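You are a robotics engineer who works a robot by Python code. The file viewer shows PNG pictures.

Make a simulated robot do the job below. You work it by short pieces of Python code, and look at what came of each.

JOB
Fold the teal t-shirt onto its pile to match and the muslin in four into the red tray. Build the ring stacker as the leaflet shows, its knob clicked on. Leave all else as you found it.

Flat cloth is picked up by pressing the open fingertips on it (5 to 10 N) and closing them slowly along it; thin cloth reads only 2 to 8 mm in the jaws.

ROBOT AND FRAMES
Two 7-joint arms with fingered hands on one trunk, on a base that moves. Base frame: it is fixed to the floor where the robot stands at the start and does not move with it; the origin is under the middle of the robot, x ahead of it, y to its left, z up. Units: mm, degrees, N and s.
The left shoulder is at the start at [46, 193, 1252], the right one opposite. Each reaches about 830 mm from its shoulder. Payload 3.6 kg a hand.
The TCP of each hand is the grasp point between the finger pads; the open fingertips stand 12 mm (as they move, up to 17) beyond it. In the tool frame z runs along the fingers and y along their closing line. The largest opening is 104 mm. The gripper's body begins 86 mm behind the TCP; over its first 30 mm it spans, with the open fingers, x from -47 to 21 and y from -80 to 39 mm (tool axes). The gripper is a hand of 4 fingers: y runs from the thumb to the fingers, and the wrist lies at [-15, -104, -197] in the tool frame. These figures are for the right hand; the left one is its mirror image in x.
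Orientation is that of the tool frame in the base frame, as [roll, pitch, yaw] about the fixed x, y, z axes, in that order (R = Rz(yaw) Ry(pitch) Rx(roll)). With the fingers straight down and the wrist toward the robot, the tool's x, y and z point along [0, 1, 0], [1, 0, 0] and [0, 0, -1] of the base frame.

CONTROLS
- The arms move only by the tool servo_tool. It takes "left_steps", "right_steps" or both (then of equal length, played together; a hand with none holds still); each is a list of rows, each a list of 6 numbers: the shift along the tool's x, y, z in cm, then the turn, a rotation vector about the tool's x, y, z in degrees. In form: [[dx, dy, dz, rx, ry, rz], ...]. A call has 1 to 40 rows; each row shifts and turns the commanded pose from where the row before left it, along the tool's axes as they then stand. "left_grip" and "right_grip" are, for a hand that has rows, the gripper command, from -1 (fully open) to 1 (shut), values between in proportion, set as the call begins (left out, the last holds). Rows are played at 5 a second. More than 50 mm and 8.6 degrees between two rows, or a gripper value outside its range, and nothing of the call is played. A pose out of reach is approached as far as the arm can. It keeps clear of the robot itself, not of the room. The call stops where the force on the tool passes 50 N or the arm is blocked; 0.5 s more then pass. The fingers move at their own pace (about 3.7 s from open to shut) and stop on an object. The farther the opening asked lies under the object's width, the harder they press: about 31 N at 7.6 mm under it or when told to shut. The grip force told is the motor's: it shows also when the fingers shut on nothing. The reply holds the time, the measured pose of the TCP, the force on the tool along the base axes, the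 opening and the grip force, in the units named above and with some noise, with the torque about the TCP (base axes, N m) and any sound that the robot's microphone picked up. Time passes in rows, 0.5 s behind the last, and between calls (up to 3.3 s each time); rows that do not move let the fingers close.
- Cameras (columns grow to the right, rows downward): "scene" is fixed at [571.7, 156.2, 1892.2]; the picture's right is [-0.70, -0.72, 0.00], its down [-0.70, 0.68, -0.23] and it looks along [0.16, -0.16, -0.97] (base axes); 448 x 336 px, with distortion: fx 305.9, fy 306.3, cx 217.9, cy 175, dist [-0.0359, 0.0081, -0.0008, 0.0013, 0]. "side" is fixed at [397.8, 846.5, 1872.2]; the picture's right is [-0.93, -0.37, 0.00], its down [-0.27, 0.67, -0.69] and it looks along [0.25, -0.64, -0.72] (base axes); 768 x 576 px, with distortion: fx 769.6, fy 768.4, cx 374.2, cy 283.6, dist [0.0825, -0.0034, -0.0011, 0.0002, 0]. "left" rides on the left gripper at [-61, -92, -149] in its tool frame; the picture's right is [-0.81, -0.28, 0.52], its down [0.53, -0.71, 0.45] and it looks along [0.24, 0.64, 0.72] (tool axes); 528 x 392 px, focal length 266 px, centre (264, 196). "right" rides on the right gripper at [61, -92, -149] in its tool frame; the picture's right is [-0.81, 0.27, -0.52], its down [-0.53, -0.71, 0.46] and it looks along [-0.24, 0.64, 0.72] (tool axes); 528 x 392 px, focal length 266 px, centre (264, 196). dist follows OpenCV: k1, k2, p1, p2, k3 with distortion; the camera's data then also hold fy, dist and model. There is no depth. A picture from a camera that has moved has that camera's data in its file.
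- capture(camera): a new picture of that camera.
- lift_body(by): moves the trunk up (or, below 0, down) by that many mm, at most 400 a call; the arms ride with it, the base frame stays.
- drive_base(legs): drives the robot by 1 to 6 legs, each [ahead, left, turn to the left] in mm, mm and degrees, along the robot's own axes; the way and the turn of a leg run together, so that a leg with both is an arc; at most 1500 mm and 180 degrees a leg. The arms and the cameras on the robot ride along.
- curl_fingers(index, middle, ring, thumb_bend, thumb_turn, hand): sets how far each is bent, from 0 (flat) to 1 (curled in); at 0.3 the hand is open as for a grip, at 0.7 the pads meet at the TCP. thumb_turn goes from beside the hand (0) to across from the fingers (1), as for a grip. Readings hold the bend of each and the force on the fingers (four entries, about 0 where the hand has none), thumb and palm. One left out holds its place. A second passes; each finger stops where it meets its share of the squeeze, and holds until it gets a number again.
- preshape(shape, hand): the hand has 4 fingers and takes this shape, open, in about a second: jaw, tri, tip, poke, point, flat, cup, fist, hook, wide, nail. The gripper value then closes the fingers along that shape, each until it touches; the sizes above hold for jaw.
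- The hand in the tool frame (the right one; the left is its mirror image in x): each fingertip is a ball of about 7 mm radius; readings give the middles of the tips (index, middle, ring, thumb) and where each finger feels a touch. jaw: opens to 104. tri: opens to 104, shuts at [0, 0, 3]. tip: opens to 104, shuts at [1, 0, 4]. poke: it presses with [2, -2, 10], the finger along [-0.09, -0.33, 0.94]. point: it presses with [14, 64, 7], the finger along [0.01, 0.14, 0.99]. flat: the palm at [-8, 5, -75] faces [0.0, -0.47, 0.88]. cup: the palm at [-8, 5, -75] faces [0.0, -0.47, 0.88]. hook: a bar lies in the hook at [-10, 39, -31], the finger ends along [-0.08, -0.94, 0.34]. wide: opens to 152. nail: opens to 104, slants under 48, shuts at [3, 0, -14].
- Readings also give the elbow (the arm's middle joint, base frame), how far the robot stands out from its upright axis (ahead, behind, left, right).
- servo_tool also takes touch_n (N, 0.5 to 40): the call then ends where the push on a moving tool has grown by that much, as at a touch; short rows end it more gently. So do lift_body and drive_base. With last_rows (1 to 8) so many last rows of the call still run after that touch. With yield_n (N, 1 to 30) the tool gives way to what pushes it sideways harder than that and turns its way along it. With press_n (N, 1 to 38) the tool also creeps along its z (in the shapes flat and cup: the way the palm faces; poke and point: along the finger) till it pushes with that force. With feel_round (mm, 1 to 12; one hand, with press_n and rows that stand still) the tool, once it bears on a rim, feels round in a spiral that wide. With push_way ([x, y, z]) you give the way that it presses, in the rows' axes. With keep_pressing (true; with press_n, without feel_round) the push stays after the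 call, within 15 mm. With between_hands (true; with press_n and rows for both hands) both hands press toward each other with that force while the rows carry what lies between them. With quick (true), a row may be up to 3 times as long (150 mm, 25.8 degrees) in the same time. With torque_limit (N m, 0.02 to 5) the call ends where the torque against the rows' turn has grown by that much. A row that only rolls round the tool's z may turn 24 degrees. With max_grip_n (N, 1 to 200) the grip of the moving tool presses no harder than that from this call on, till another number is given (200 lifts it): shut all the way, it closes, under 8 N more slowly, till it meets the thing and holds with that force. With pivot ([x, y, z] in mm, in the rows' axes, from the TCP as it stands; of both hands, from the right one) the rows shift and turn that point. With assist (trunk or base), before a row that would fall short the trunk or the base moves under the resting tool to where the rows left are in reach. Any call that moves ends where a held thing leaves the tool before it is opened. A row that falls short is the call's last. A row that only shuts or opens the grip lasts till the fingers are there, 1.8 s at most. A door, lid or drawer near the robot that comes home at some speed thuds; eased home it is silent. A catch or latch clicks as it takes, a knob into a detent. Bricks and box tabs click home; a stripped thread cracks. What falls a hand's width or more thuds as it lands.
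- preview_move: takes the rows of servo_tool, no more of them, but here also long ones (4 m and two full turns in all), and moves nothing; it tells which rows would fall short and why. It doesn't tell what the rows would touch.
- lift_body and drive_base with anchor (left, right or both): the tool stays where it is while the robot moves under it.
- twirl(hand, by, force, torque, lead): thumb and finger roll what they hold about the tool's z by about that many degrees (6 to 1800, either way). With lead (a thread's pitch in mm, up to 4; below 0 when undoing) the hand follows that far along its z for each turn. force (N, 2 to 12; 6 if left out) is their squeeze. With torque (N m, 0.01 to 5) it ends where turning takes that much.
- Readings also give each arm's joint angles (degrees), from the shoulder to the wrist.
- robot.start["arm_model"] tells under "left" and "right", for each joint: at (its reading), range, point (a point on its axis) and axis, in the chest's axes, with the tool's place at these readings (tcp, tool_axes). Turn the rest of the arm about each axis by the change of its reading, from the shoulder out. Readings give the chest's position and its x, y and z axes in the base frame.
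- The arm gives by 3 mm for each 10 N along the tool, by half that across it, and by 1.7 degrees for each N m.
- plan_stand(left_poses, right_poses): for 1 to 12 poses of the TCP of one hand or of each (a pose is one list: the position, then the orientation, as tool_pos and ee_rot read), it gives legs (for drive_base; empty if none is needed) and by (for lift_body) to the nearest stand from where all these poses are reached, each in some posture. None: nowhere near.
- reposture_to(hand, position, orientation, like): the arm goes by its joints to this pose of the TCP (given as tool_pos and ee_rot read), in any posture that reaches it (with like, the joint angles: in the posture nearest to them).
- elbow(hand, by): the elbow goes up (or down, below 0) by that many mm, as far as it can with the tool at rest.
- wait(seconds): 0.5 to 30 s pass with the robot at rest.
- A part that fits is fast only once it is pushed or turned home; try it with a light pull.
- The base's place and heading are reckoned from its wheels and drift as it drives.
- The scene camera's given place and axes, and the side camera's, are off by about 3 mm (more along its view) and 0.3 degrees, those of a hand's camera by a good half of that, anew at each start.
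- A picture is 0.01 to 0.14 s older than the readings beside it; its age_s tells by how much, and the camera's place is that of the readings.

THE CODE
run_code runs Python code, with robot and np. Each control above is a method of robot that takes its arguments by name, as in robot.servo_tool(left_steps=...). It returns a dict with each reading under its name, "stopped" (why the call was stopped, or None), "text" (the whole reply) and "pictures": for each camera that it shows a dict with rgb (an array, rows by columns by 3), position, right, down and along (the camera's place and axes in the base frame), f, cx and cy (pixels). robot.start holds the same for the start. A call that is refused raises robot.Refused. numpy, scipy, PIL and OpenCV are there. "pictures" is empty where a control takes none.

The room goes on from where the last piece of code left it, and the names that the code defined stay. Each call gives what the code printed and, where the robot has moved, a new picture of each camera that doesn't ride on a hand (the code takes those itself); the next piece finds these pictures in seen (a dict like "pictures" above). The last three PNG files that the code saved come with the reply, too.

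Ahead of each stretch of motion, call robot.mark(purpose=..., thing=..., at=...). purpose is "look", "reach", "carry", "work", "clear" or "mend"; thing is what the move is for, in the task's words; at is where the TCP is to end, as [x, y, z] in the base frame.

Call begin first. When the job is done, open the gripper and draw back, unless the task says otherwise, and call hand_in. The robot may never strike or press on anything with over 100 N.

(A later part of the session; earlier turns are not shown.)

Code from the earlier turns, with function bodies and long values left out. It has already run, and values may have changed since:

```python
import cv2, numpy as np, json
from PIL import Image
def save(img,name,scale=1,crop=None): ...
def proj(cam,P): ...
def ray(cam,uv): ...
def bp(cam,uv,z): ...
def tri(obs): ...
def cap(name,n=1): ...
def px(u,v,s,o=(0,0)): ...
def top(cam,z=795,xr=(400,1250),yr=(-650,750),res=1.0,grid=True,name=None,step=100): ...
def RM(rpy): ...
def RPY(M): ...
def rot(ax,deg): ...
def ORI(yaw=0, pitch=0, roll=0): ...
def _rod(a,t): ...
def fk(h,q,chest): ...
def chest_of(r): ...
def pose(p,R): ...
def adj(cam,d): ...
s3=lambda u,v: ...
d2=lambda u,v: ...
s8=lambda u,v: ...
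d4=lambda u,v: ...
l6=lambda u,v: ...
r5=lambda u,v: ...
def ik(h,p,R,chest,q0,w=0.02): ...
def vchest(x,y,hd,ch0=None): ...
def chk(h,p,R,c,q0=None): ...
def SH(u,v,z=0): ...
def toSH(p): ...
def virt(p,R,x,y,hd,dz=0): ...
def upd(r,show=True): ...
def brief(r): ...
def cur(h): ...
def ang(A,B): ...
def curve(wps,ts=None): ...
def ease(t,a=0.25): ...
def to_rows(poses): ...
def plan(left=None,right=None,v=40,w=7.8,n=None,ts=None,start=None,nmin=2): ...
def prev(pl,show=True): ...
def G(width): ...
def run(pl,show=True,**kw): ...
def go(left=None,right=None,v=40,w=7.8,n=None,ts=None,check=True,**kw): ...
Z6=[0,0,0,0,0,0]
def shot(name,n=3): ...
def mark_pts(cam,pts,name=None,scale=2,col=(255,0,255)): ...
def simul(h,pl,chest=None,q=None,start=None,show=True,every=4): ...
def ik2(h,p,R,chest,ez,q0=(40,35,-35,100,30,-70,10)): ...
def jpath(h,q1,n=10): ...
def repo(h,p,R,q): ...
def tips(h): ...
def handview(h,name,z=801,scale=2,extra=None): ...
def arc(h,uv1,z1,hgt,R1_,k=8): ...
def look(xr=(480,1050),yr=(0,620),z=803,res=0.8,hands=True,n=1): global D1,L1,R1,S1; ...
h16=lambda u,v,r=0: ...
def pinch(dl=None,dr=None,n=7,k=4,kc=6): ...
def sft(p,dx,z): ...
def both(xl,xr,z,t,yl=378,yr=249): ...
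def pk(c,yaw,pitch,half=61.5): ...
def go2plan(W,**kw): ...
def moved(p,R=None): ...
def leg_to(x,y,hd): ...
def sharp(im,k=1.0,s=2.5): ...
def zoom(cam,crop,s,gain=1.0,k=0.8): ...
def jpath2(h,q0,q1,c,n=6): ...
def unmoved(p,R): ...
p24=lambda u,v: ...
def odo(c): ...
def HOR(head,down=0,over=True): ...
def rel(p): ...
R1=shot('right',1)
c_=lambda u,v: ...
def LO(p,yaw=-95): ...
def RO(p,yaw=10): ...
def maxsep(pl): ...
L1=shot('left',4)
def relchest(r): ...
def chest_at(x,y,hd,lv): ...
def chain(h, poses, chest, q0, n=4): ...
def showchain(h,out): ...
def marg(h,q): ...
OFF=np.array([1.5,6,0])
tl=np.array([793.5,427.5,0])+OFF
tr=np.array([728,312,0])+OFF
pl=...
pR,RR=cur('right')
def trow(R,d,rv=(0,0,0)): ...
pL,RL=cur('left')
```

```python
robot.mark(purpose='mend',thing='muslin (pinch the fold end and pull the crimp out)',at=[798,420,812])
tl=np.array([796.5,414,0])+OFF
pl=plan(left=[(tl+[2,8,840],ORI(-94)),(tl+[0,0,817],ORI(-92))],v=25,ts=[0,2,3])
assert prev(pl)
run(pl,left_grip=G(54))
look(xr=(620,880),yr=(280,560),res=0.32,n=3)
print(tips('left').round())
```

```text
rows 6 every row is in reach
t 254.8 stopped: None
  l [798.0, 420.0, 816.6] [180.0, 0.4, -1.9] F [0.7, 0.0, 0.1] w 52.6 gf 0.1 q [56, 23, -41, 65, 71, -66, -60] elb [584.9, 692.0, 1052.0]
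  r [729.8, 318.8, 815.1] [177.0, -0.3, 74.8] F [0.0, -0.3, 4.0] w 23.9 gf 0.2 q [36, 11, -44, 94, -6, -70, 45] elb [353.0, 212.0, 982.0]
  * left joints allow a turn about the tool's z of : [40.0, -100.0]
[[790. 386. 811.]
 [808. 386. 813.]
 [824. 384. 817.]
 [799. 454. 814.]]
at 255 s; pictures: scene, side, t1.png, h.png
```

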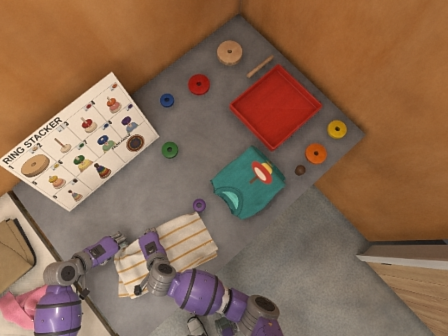

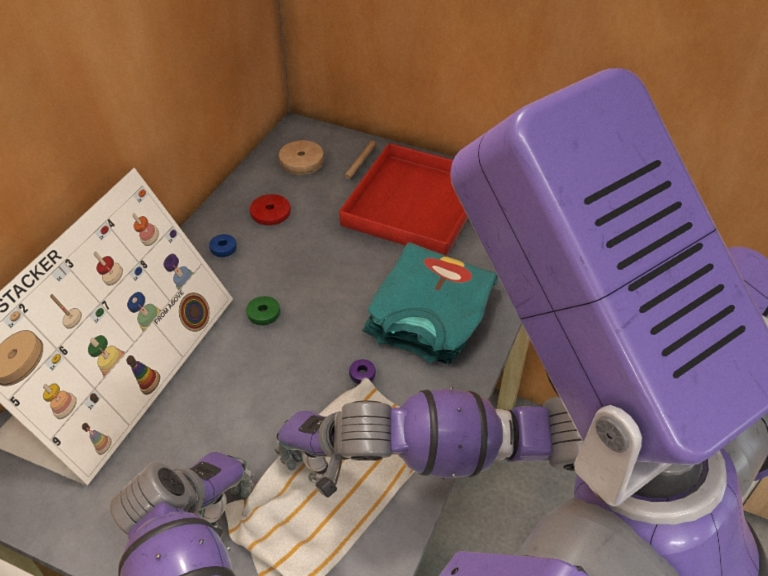

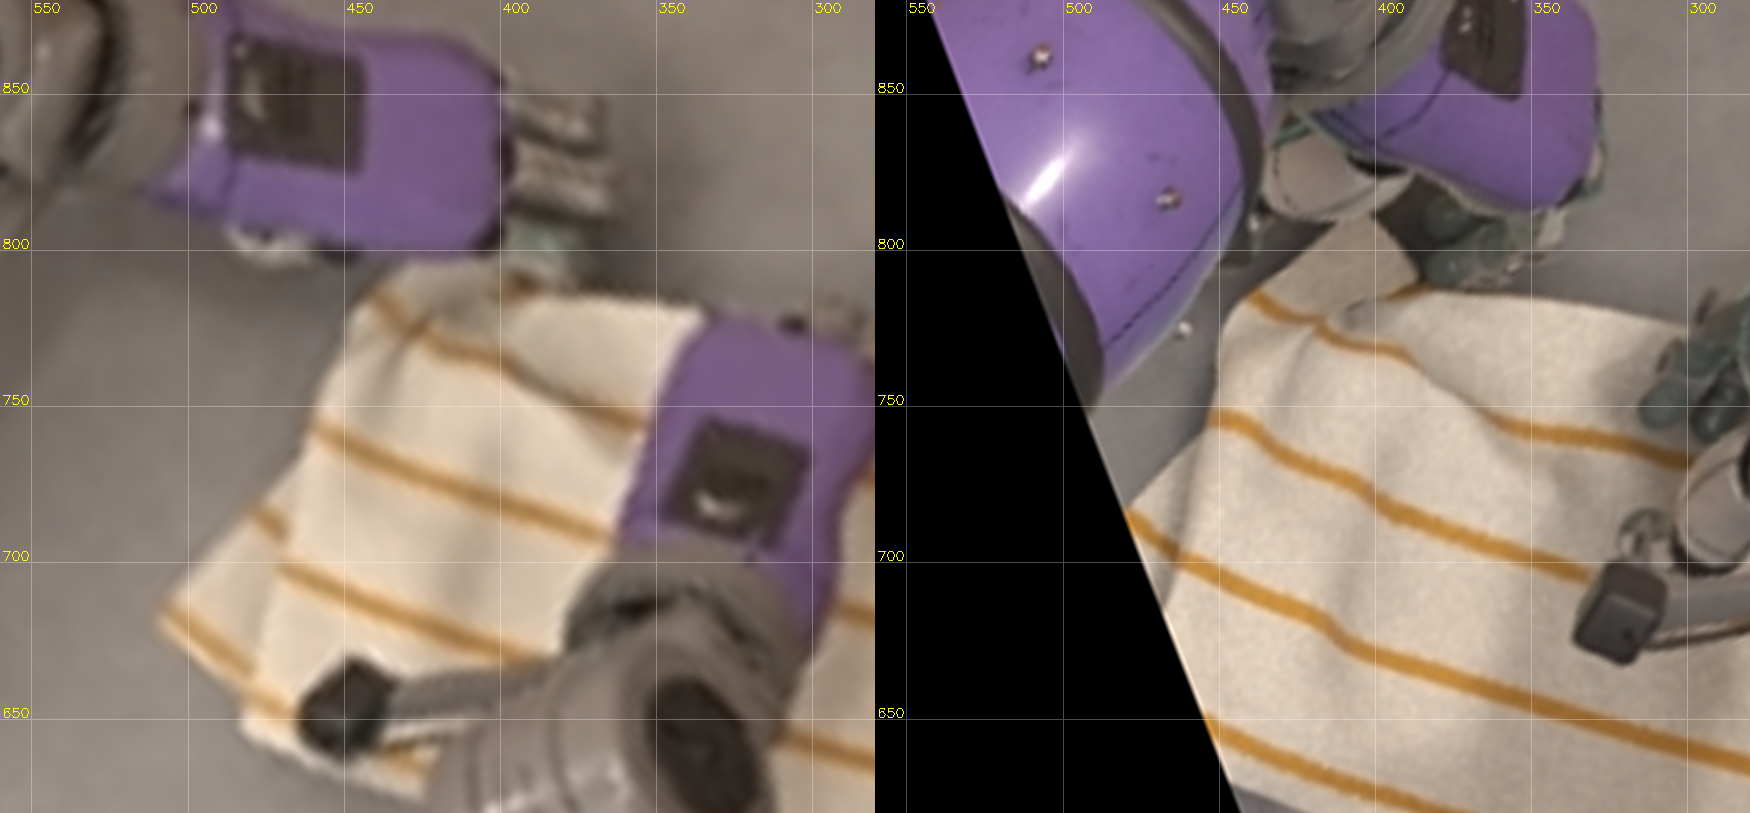

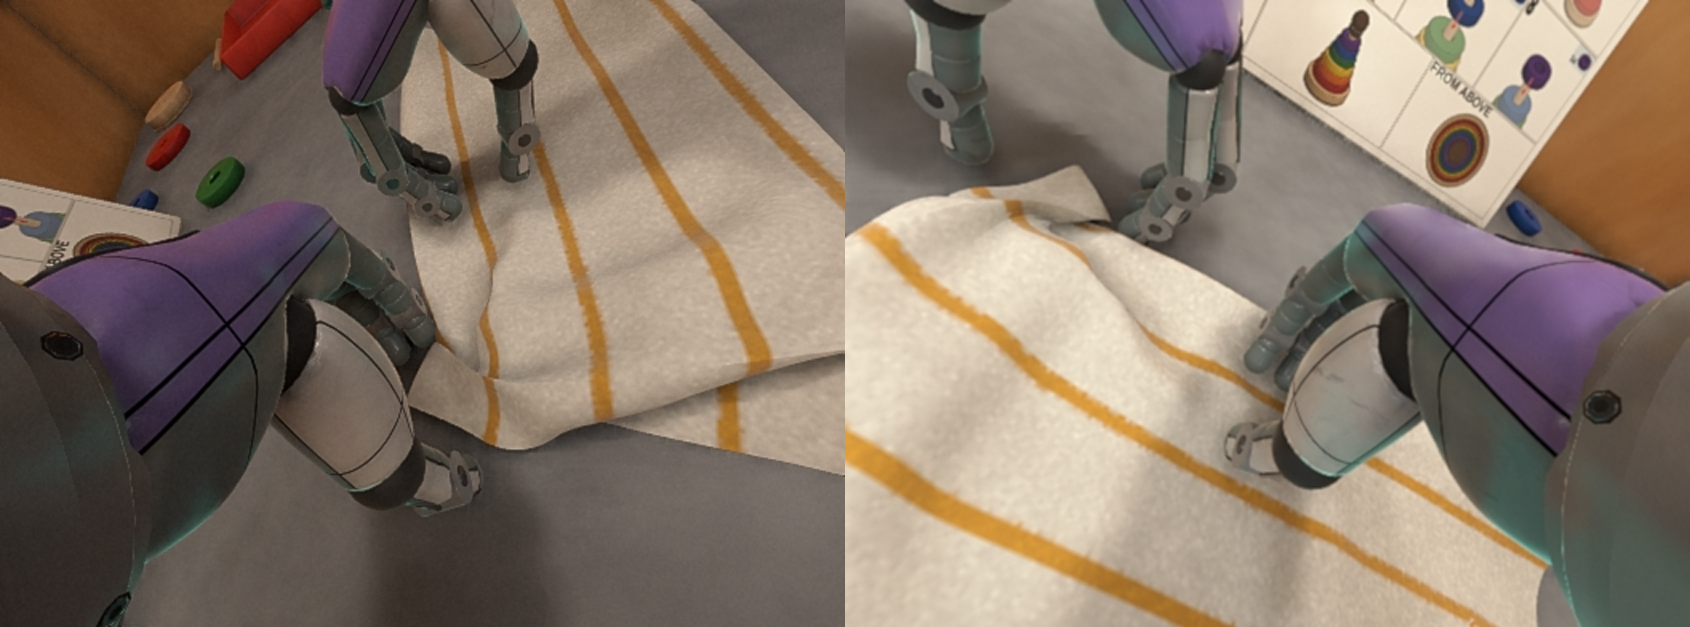

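```python
pinch(dl=[-1.5,0,3],n=5,k=2,kc=7)
look(xr=(620,880),yr=(280,560),res=0.32,n=2)
print(tips('left').round())
```

```text
t 255.7 stopped: None
  l [796.2, 419.5, 811.5] [179.7, 0.3, -1.9] F [0.3, 0.7, 6.4] w 53.1 gf 0.1 q [55, 22, -41, 64, 72, -65, -61] elb [584.0, 691.0, 1050.0]
  r [729.3, 319.0, 815.3] [177.0, -0.3, 74.8] F [0.0, -0.3, 4.4] w 22.7 gf 0.1 q [36, 11, -44, 94, -6, -70, 45] elb [353.0, 212.0, 982.0]
  * left_mean force : [0.16, 0.5, 3.83]
  * left_touch : [[-10.1, 35.9, 11.9], [8.5, 32.5, 11.7], None, [-3.9, -38.7, 12.3]]
  * right_mean force : [0.03, -0.37, 3.26]
  * left joints allow a turn about the tool's z of : [40.0, -100.0]
t 259.8 stopped: None
  l [796.2, 419.6, 812.4] [179.9, 0.3, -1.9] F [-0.3, 0.7, 5.5] w 0.0 gf 25.0 q [56, 22, -41, 64, 71, -66, -60] elb [584.0, 692.0, 1050.0]
  r [729.2, 319.0, 814.9] [177.0, -0.3, 74.8] F [-0.6, -0.2, 3.1] w 24.5 gf 0.1 q [36, 11, -44, 94, -6, -70, 45] elb [353.0, 212.0, 982.0]
  * left_mean force : [-0.63, 0.25, 5.15]
  * right_mean force : [-0.27, -0.18, 3.6]
  * left joints allow a turn about the tool's z of : [40.0, -100.0]
[[791. 416. 808.]
 [806. 422. 811.]
 [824. 419. 811.]
 [797. 428. 810.]]
at 260 s; pictures: scene, side, t1.png, h.png
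```

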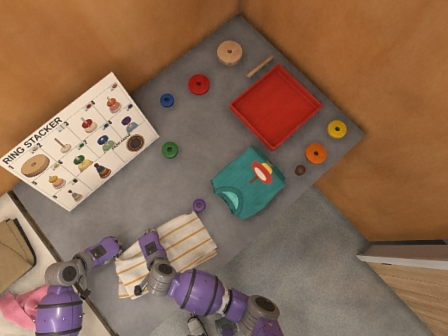

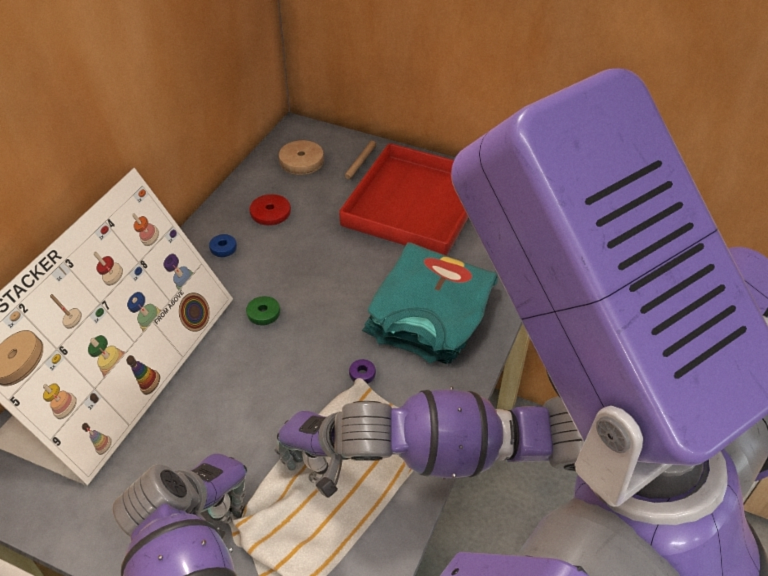

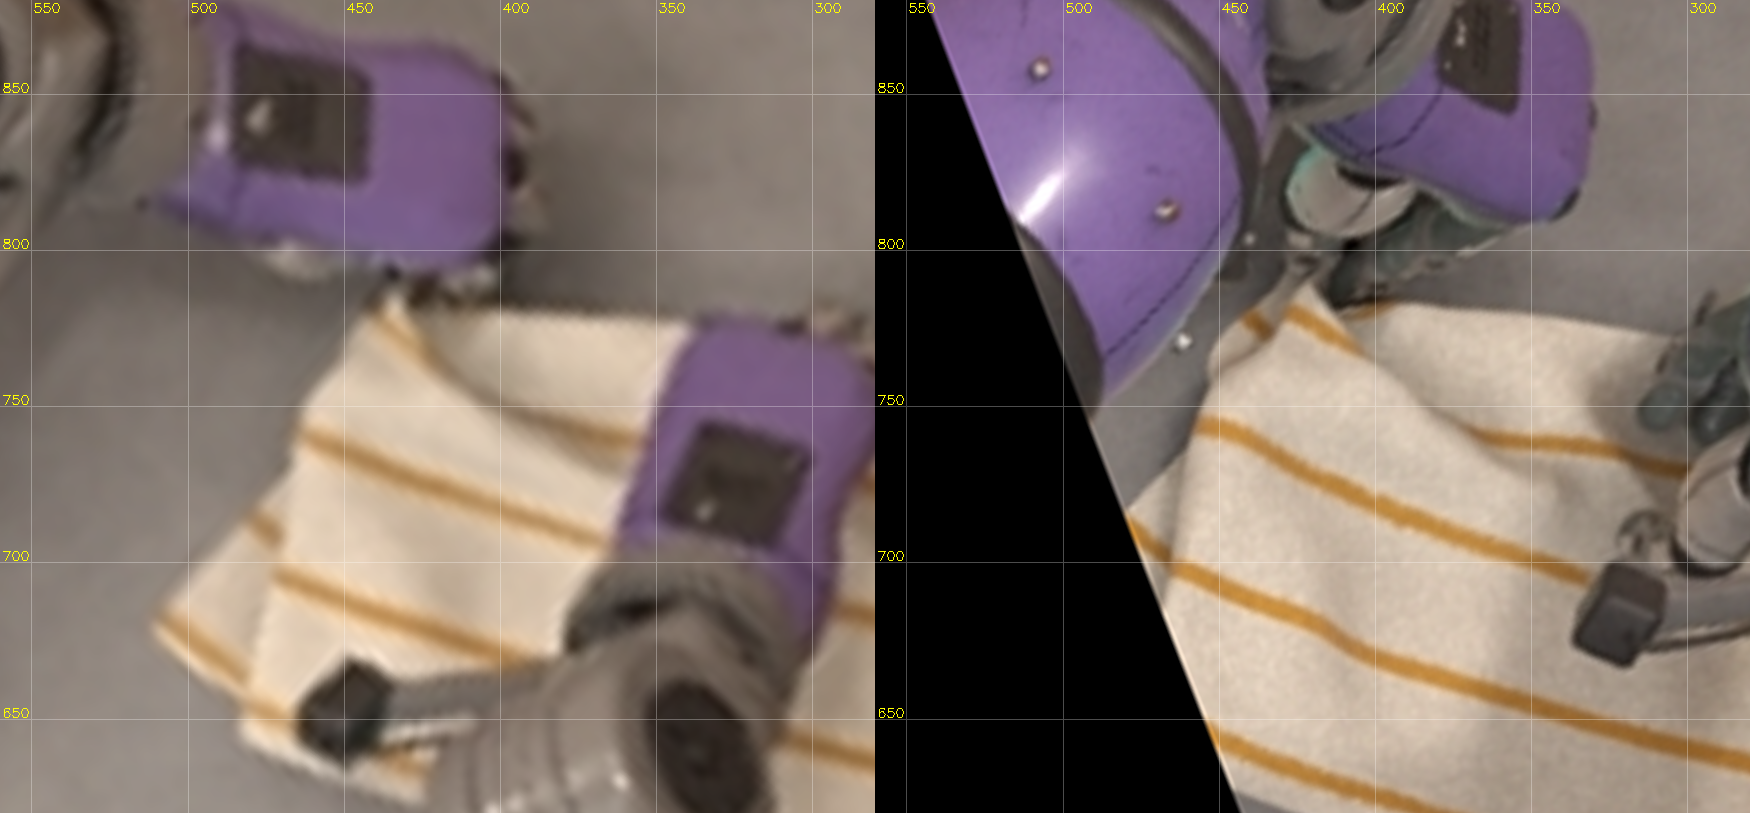

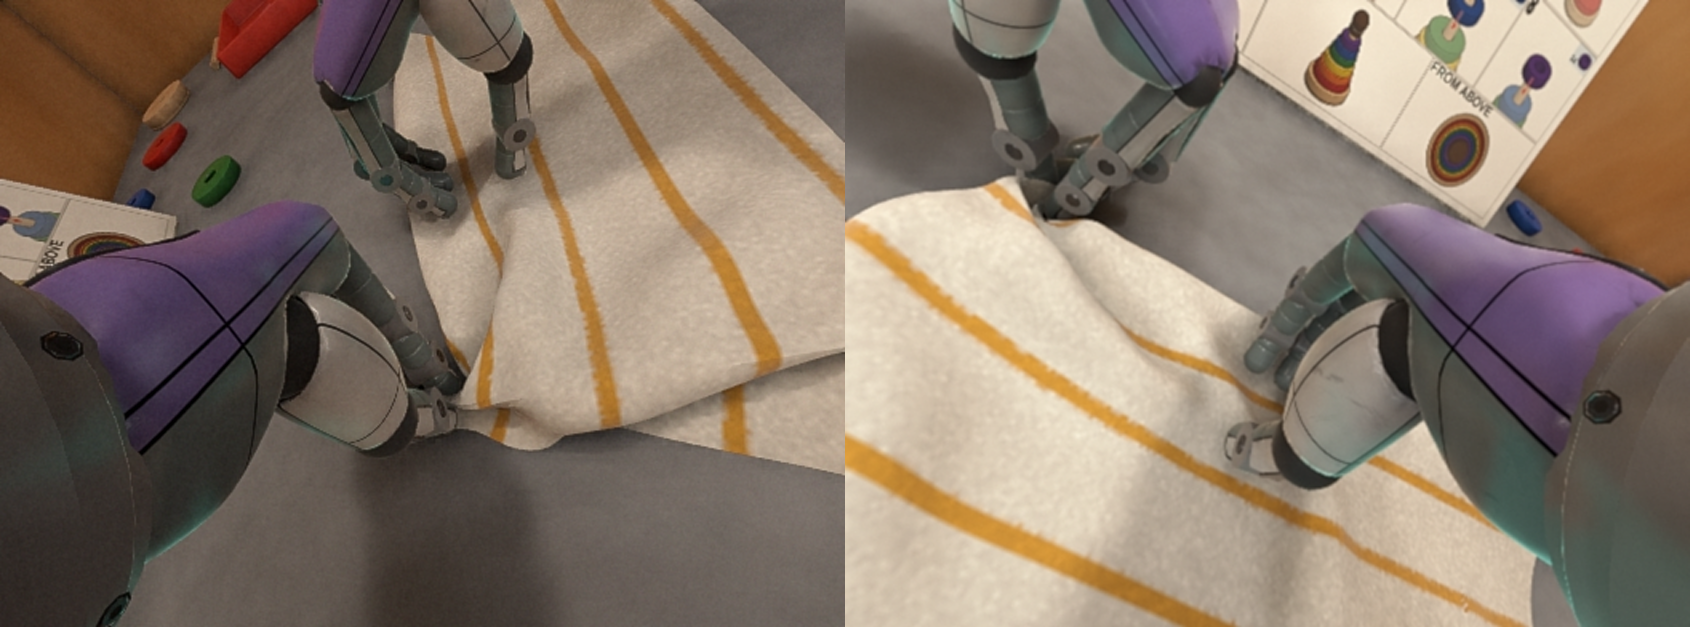

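```python
pL,RL=cur('left')
r=upd(robot.servo_tool(left_steps=[trow(RL,d) for d in ([0,1,6],[1,6,9],[2,10,6],[2,10,2],[1,7,0],[0,2,0])]))
look(xr=(580,880),yr=(260,560),res=0.35,n=2)
print(tips('left').round())
```

```text
t 261.5 stopped: None
  l [801.9, 455.6, 834.1] [179.9, 0.3, -1.9] F [-1.3, -1.9, -0.5] w 0.0 gf 24.8 q [54, 28, -38, 70, 74, -69, -60] elb [583.0, 721.0, 1056.0]
  r [729.6, 319.7, 815.4] [177.0, -0.4, 74.7] F [0.2, 1.9, 4.2] w 22.3 gf 0.1 q [36, 11, -44, 94, -6, -70, 45] elb [353.0, 212.0, 982.0]
  * left joints allow a turn about the tool's z of : [50.0, -120.0]
[[794. 451. 830.]
 [811. 458. 832.]
 [829. 455. 833.]
 [803. 463. 831.]]
at 261 s; pictures: scene, side, t1.png, h.png
```

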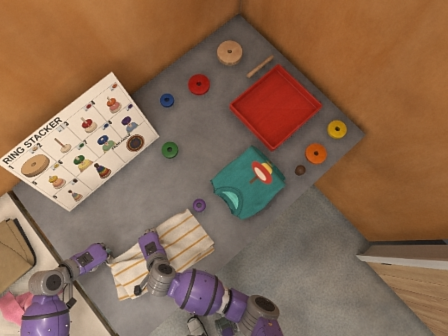

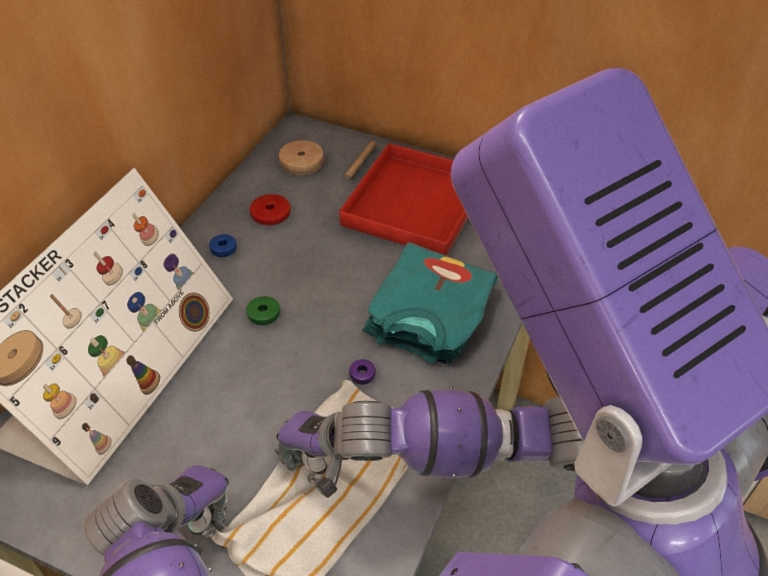

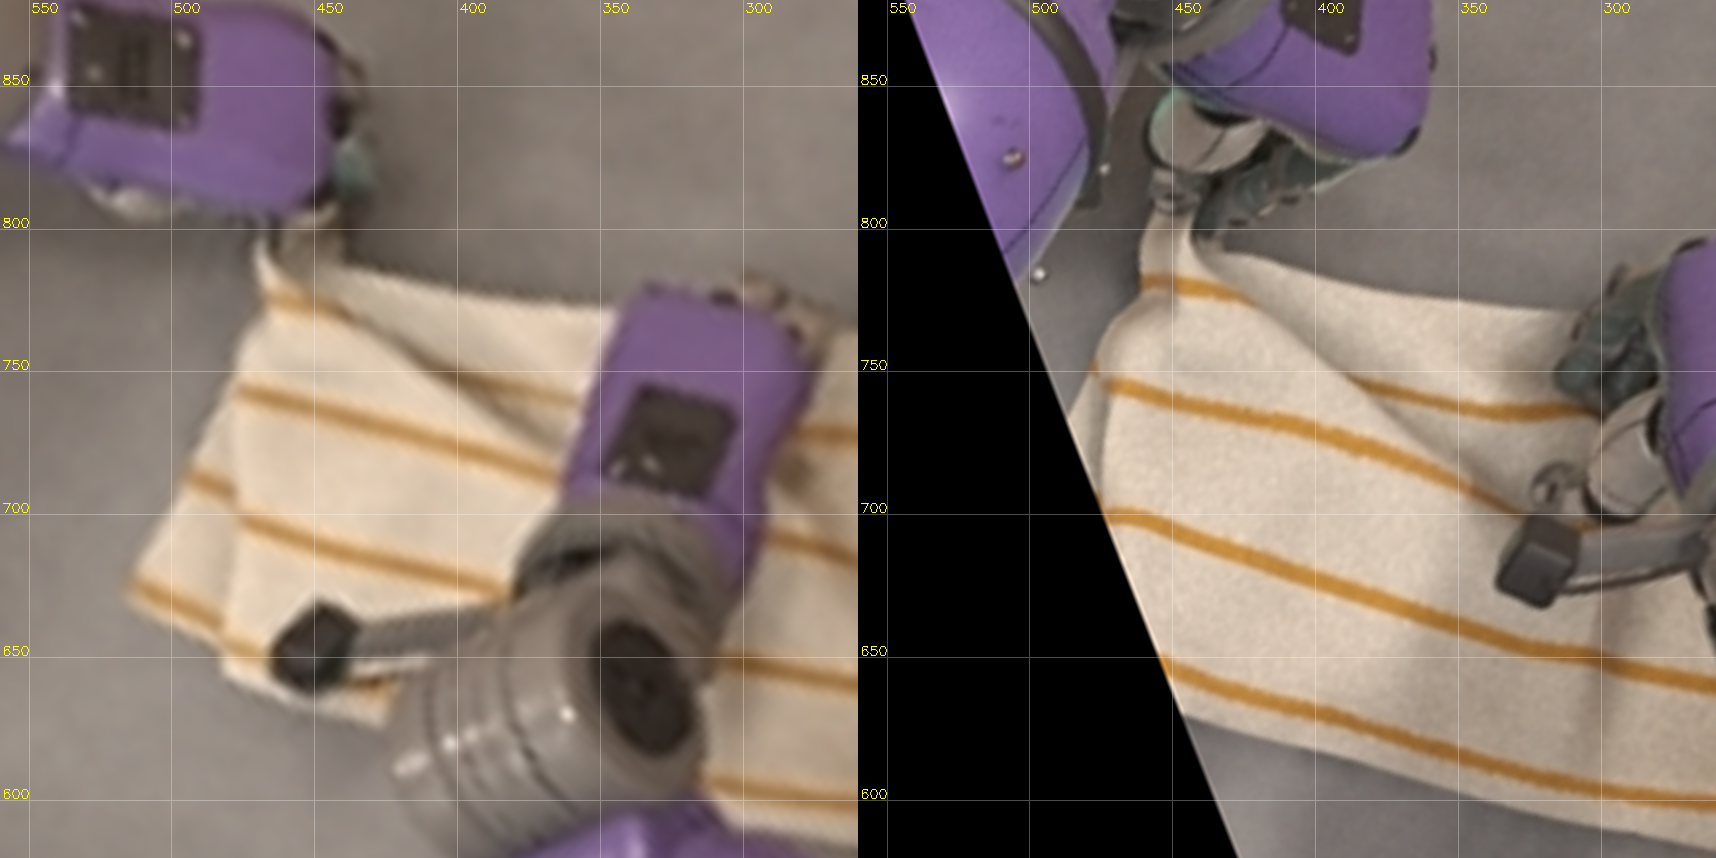

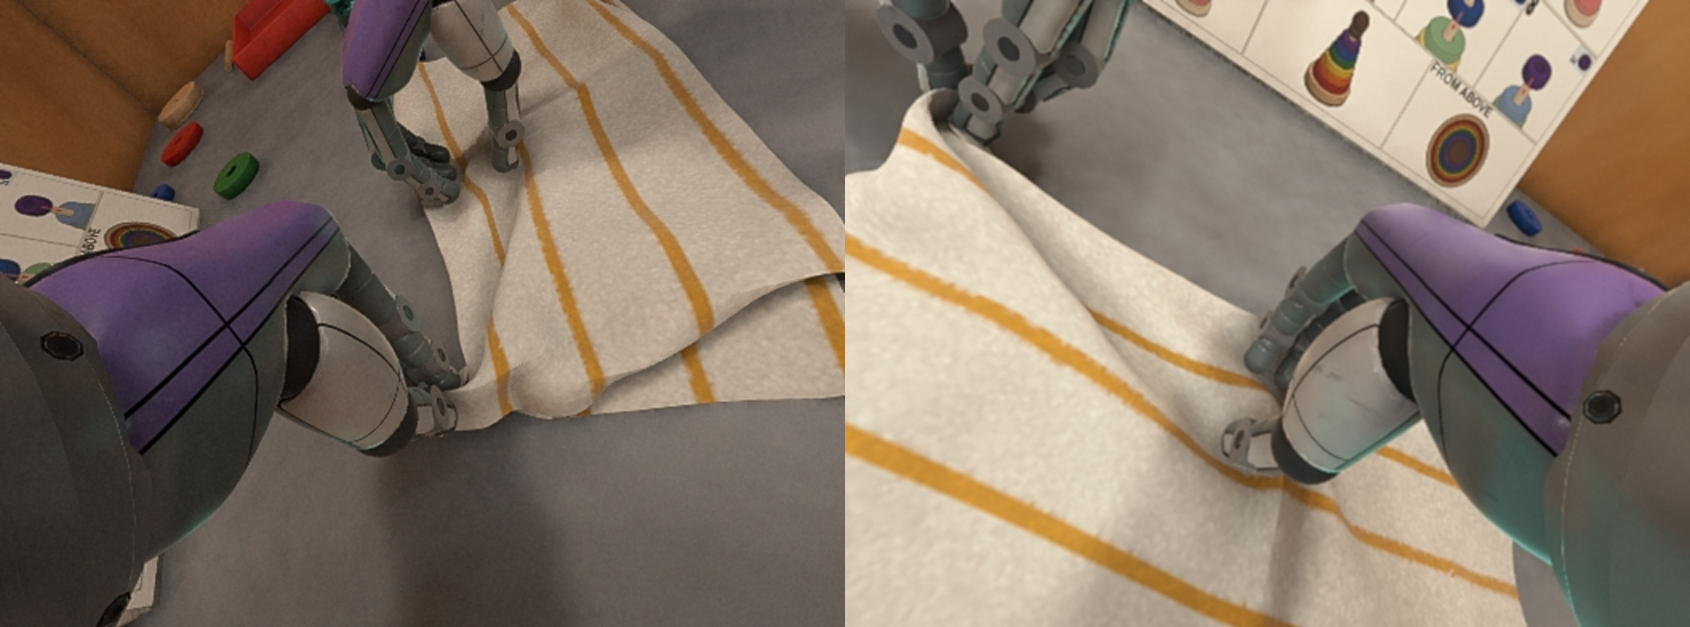

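```python
robot.mark(purpose='reach',thing='muslin (loose corners at its left end)',at=[668,464,815])
pR,RR=cur('right')
tr=np.array([664,458,0])+OFF
pl=plan(right=[(pR+[-3,8,22],ORI(-16,3)),(tr+[6,-30,856],ORI(-30,0)),(tr+[0,0,850],ORI(-36,0))],v=32)
assert prev(pl)
simul('right',pl)
run(pl,right_grip=G(46))
look(xr=(500,880),yr=(100,560),res=0.52,n=3)
print(tips('right').round())
```

```text
rows 9 every row is in reach
r 0 [729. 321. 822.] [ 37.  11. -43.  95.  -6. -72.  45.] 0.0 [354. 213. 982.]
r 4 [690. 391. 854.] [ 33.   1. -48. 101. -18. -89.  54.] 0.0 [352. 269. 973.]
r 8 [666. 464. 850.] [ 30. -11. -54.  94. -31. -97.  67.] 0.0 [353. 337. 977.]
t 263.6 stopped: None
  l [802.0, 456.3, 832.6] [180.0, 0.4, -1.9] F [0.0, 0.3, 0.1] w 0.0 gf 24.9 q [54, 28, -38, 70, 74, -69, -60] elb [583.0, 721.0, 1056.0]
  r [664.8, 462.4, 847.3] [179.9, 0.2, 54.1] F [-0.5, -0.1, 0.0] w 46.3 gf 0.1 q [38, -5, -63, 94, -20, -102, 76] elb [383.0, 301.0, 985.0]
  * right joints allow a turn about the tool's z of : [20.0, -220.0]
[[693. 449. 843.]
 [682. 436. 843.]
 [674. 423. 847.]
 [639. 481. 844.]]
at 264 s; pictures: scene, side, t1.png, h.png
```

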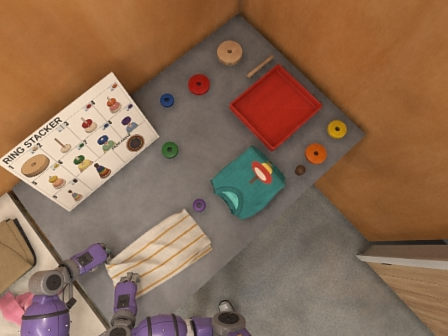

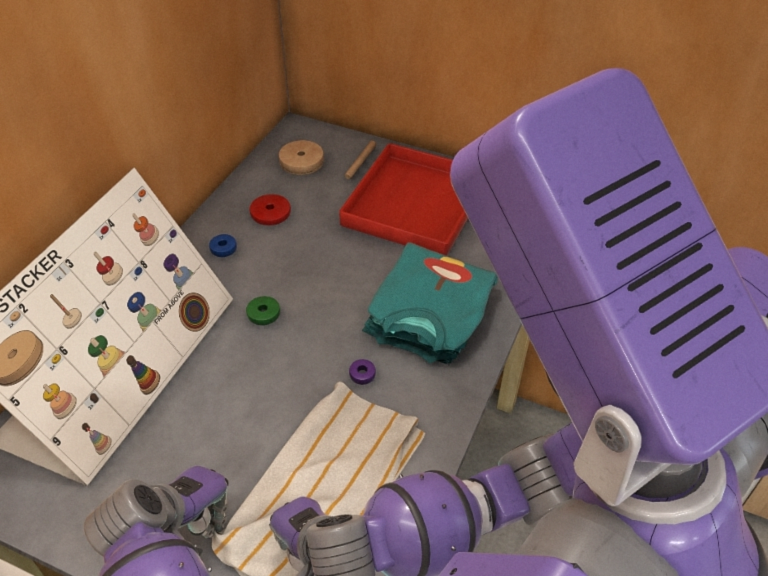

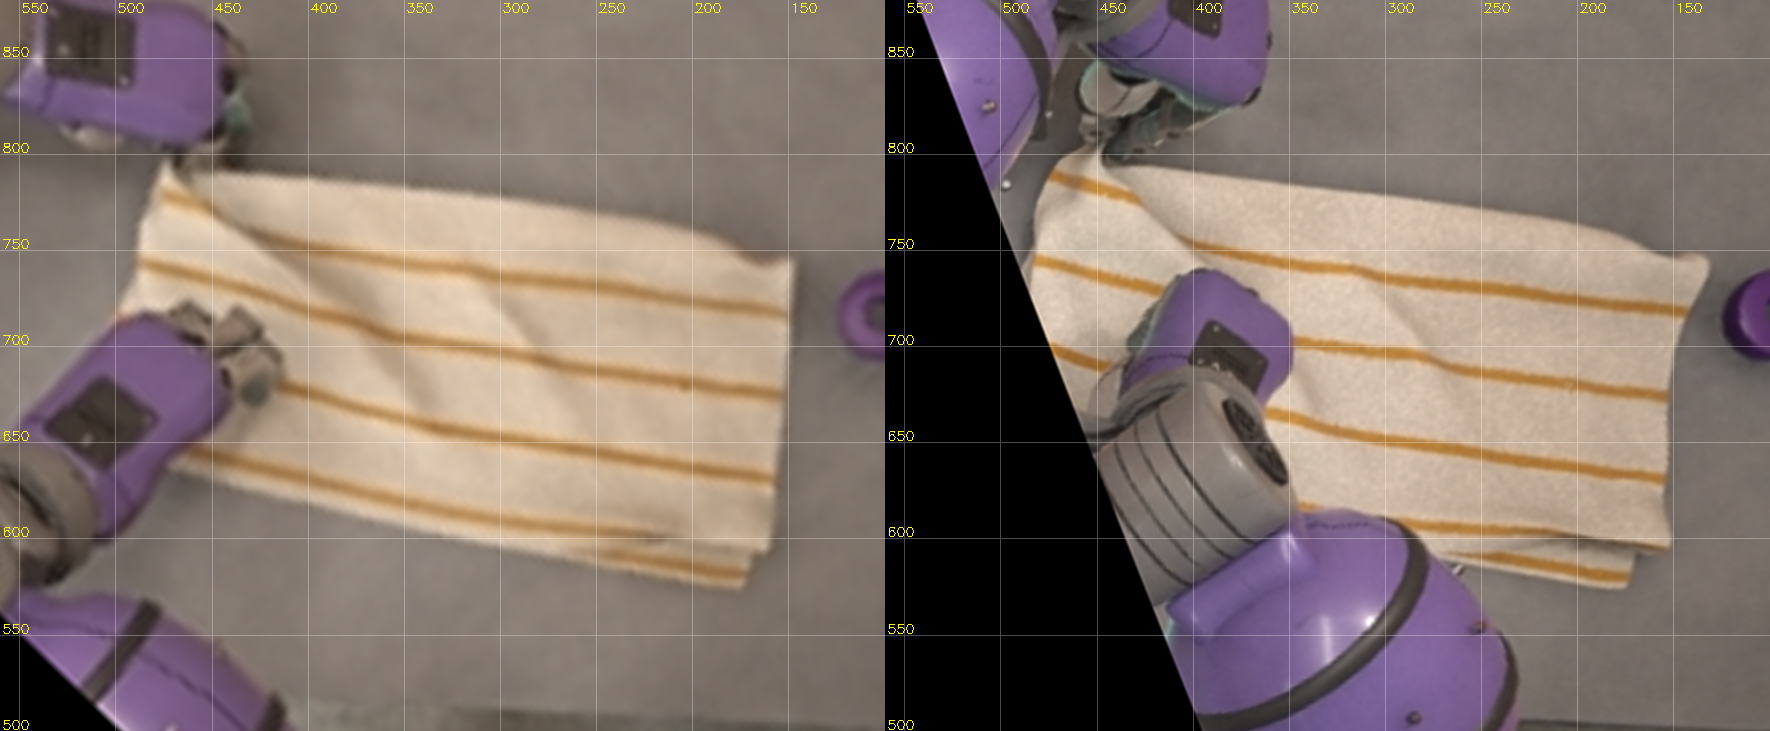

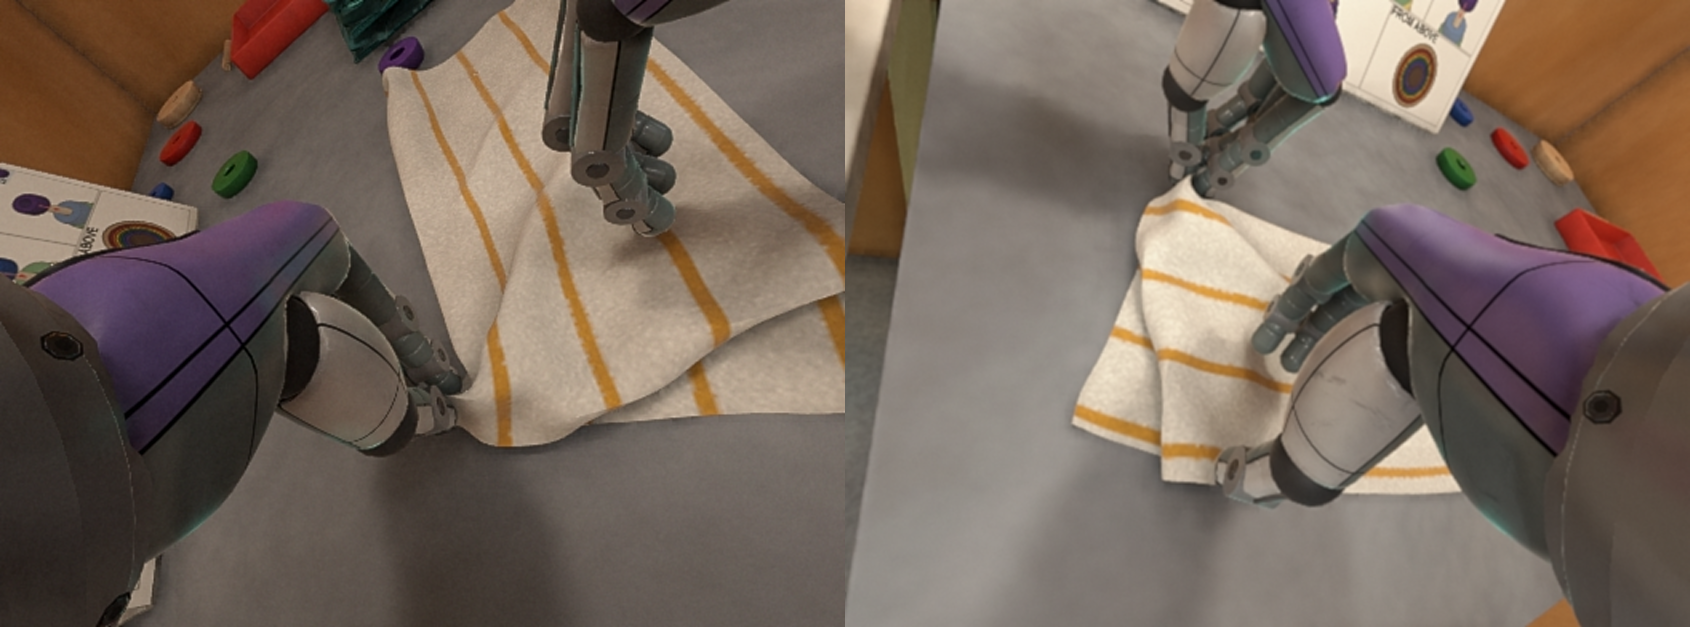

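```python
a=top(R1,z=805,xr=(600,830),yr=(400,580),res=0.3,step=20)
b=top(L1,z=805,xr=(600,830),yr=(380,560),res=0.3,step=20)
Image.fromarray(np.hstack([a,b])).save('t1.png')
print('top edge at stripe7',tri([(R1,h16(1158,353,1)),(L1,h16(728,338,0))]))
print('top edge at stripe6',tri([(R1,h16(1143,273,1)),(L1,h16(617,408,0))]))
print('bot edge at stripe1',tri([(R1,h16(1113,331,1)),(L1,h16(708,415,0))]))
print('bot corner',bp(R1,h16(1072,424,1),803).round(),'top corner',bp(R1,h16(1162,482,1),808).round(),bp(R1,h16(1162,482,1),818).round())
```

```text
top edge at stripe7 (array([697.2, 493.5, 821.8]), array([0.9, 0.9]))
top edge at stripe6 (array([740.3, 494.8, 821.2]), array([0.3, 0.3]))
bot edge at stripe1 (array([715.9, 507.6, 805.8]), array([0.8, 0.8]))
bot corner [674. 529. 803.] top corner [643. 497. 808.] [642. 500. 818.]
at 264 s; pictures: t1.png
```

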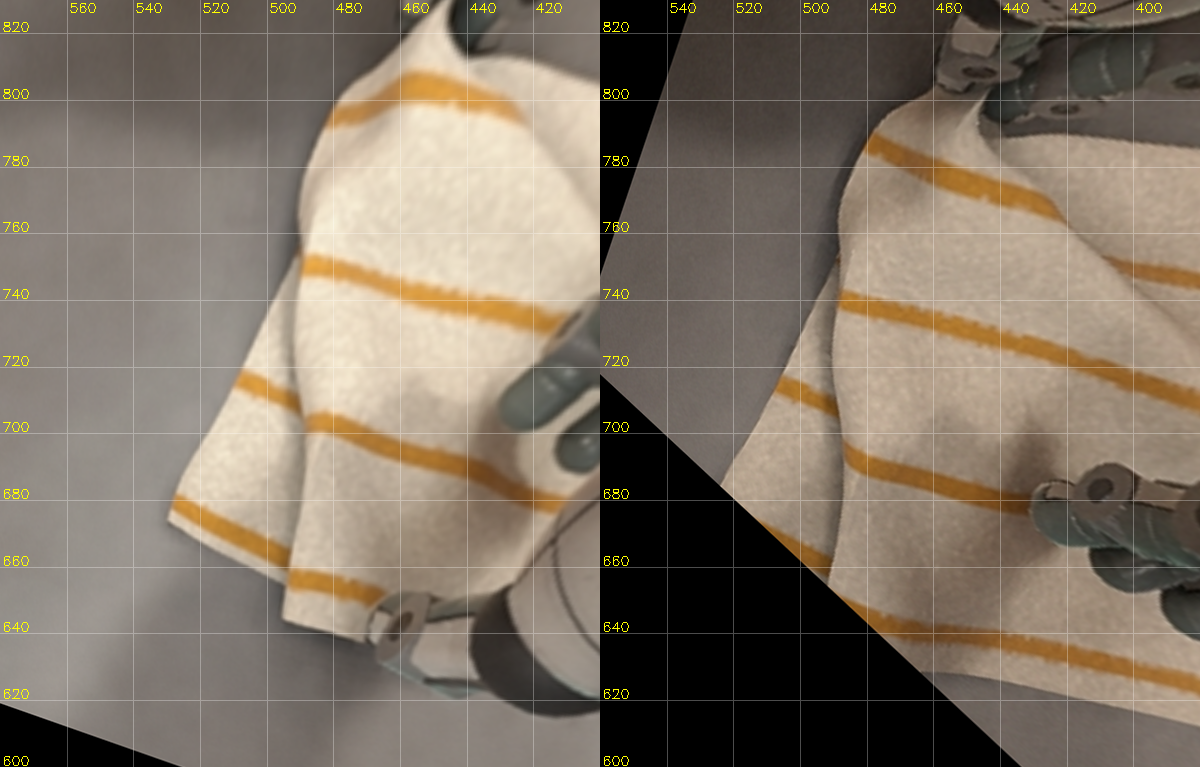

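```python
robot.mark(purpose='mend',thing='muslin (let the gathered corner spring flat)',at=[806,478,852])
pL,RL=cur('left')
r=upd(robot.servo_tool(left_steps=[trow(RL,d) for d in ([0,2,-6],[1,4,-4],[1,5,0],[1,5,0],[1,4,4],[1,3,12],[0,0,12])],left_grip=G(44)))
look(xr=(560,880),yr=(250,560),res=0.4,n=3)
a=top(R1,z=805,xr=(600,850),yr=(380,580),res=0.33,step=20)
b=top(L1,z=805,xr=(600,850),yr=(380,580),res=0.33,step=20)
Image.fromarray(np.hstack([a,b])).save('d.png')
```

```text
t 265.6 stopped: None
  l [806.7, 479.2, 851.8] [180.0, 0.3, -1.9] F [0.1, 0.0, 0.4] w 44.6 gf 0.1 q [54, 31, -37, 73, 76, -71, -60] elb [583.0, 739.0, 1063.0]
  r [664.8, 462.4, 847.5] [-180.0, 0.2, 54.2] F [-0.4, -0.2, -0.2] w 46.3 gf 0.0 q [38, -5, -63, 94, -20, -101, 76] elb [382.0, 301.0, 985.0]
  * left joints allow a turn about the tool's z of : [60.0, -50.0]
at 266 s; pictures: scene, side, t1.png, h.png, d.png
```

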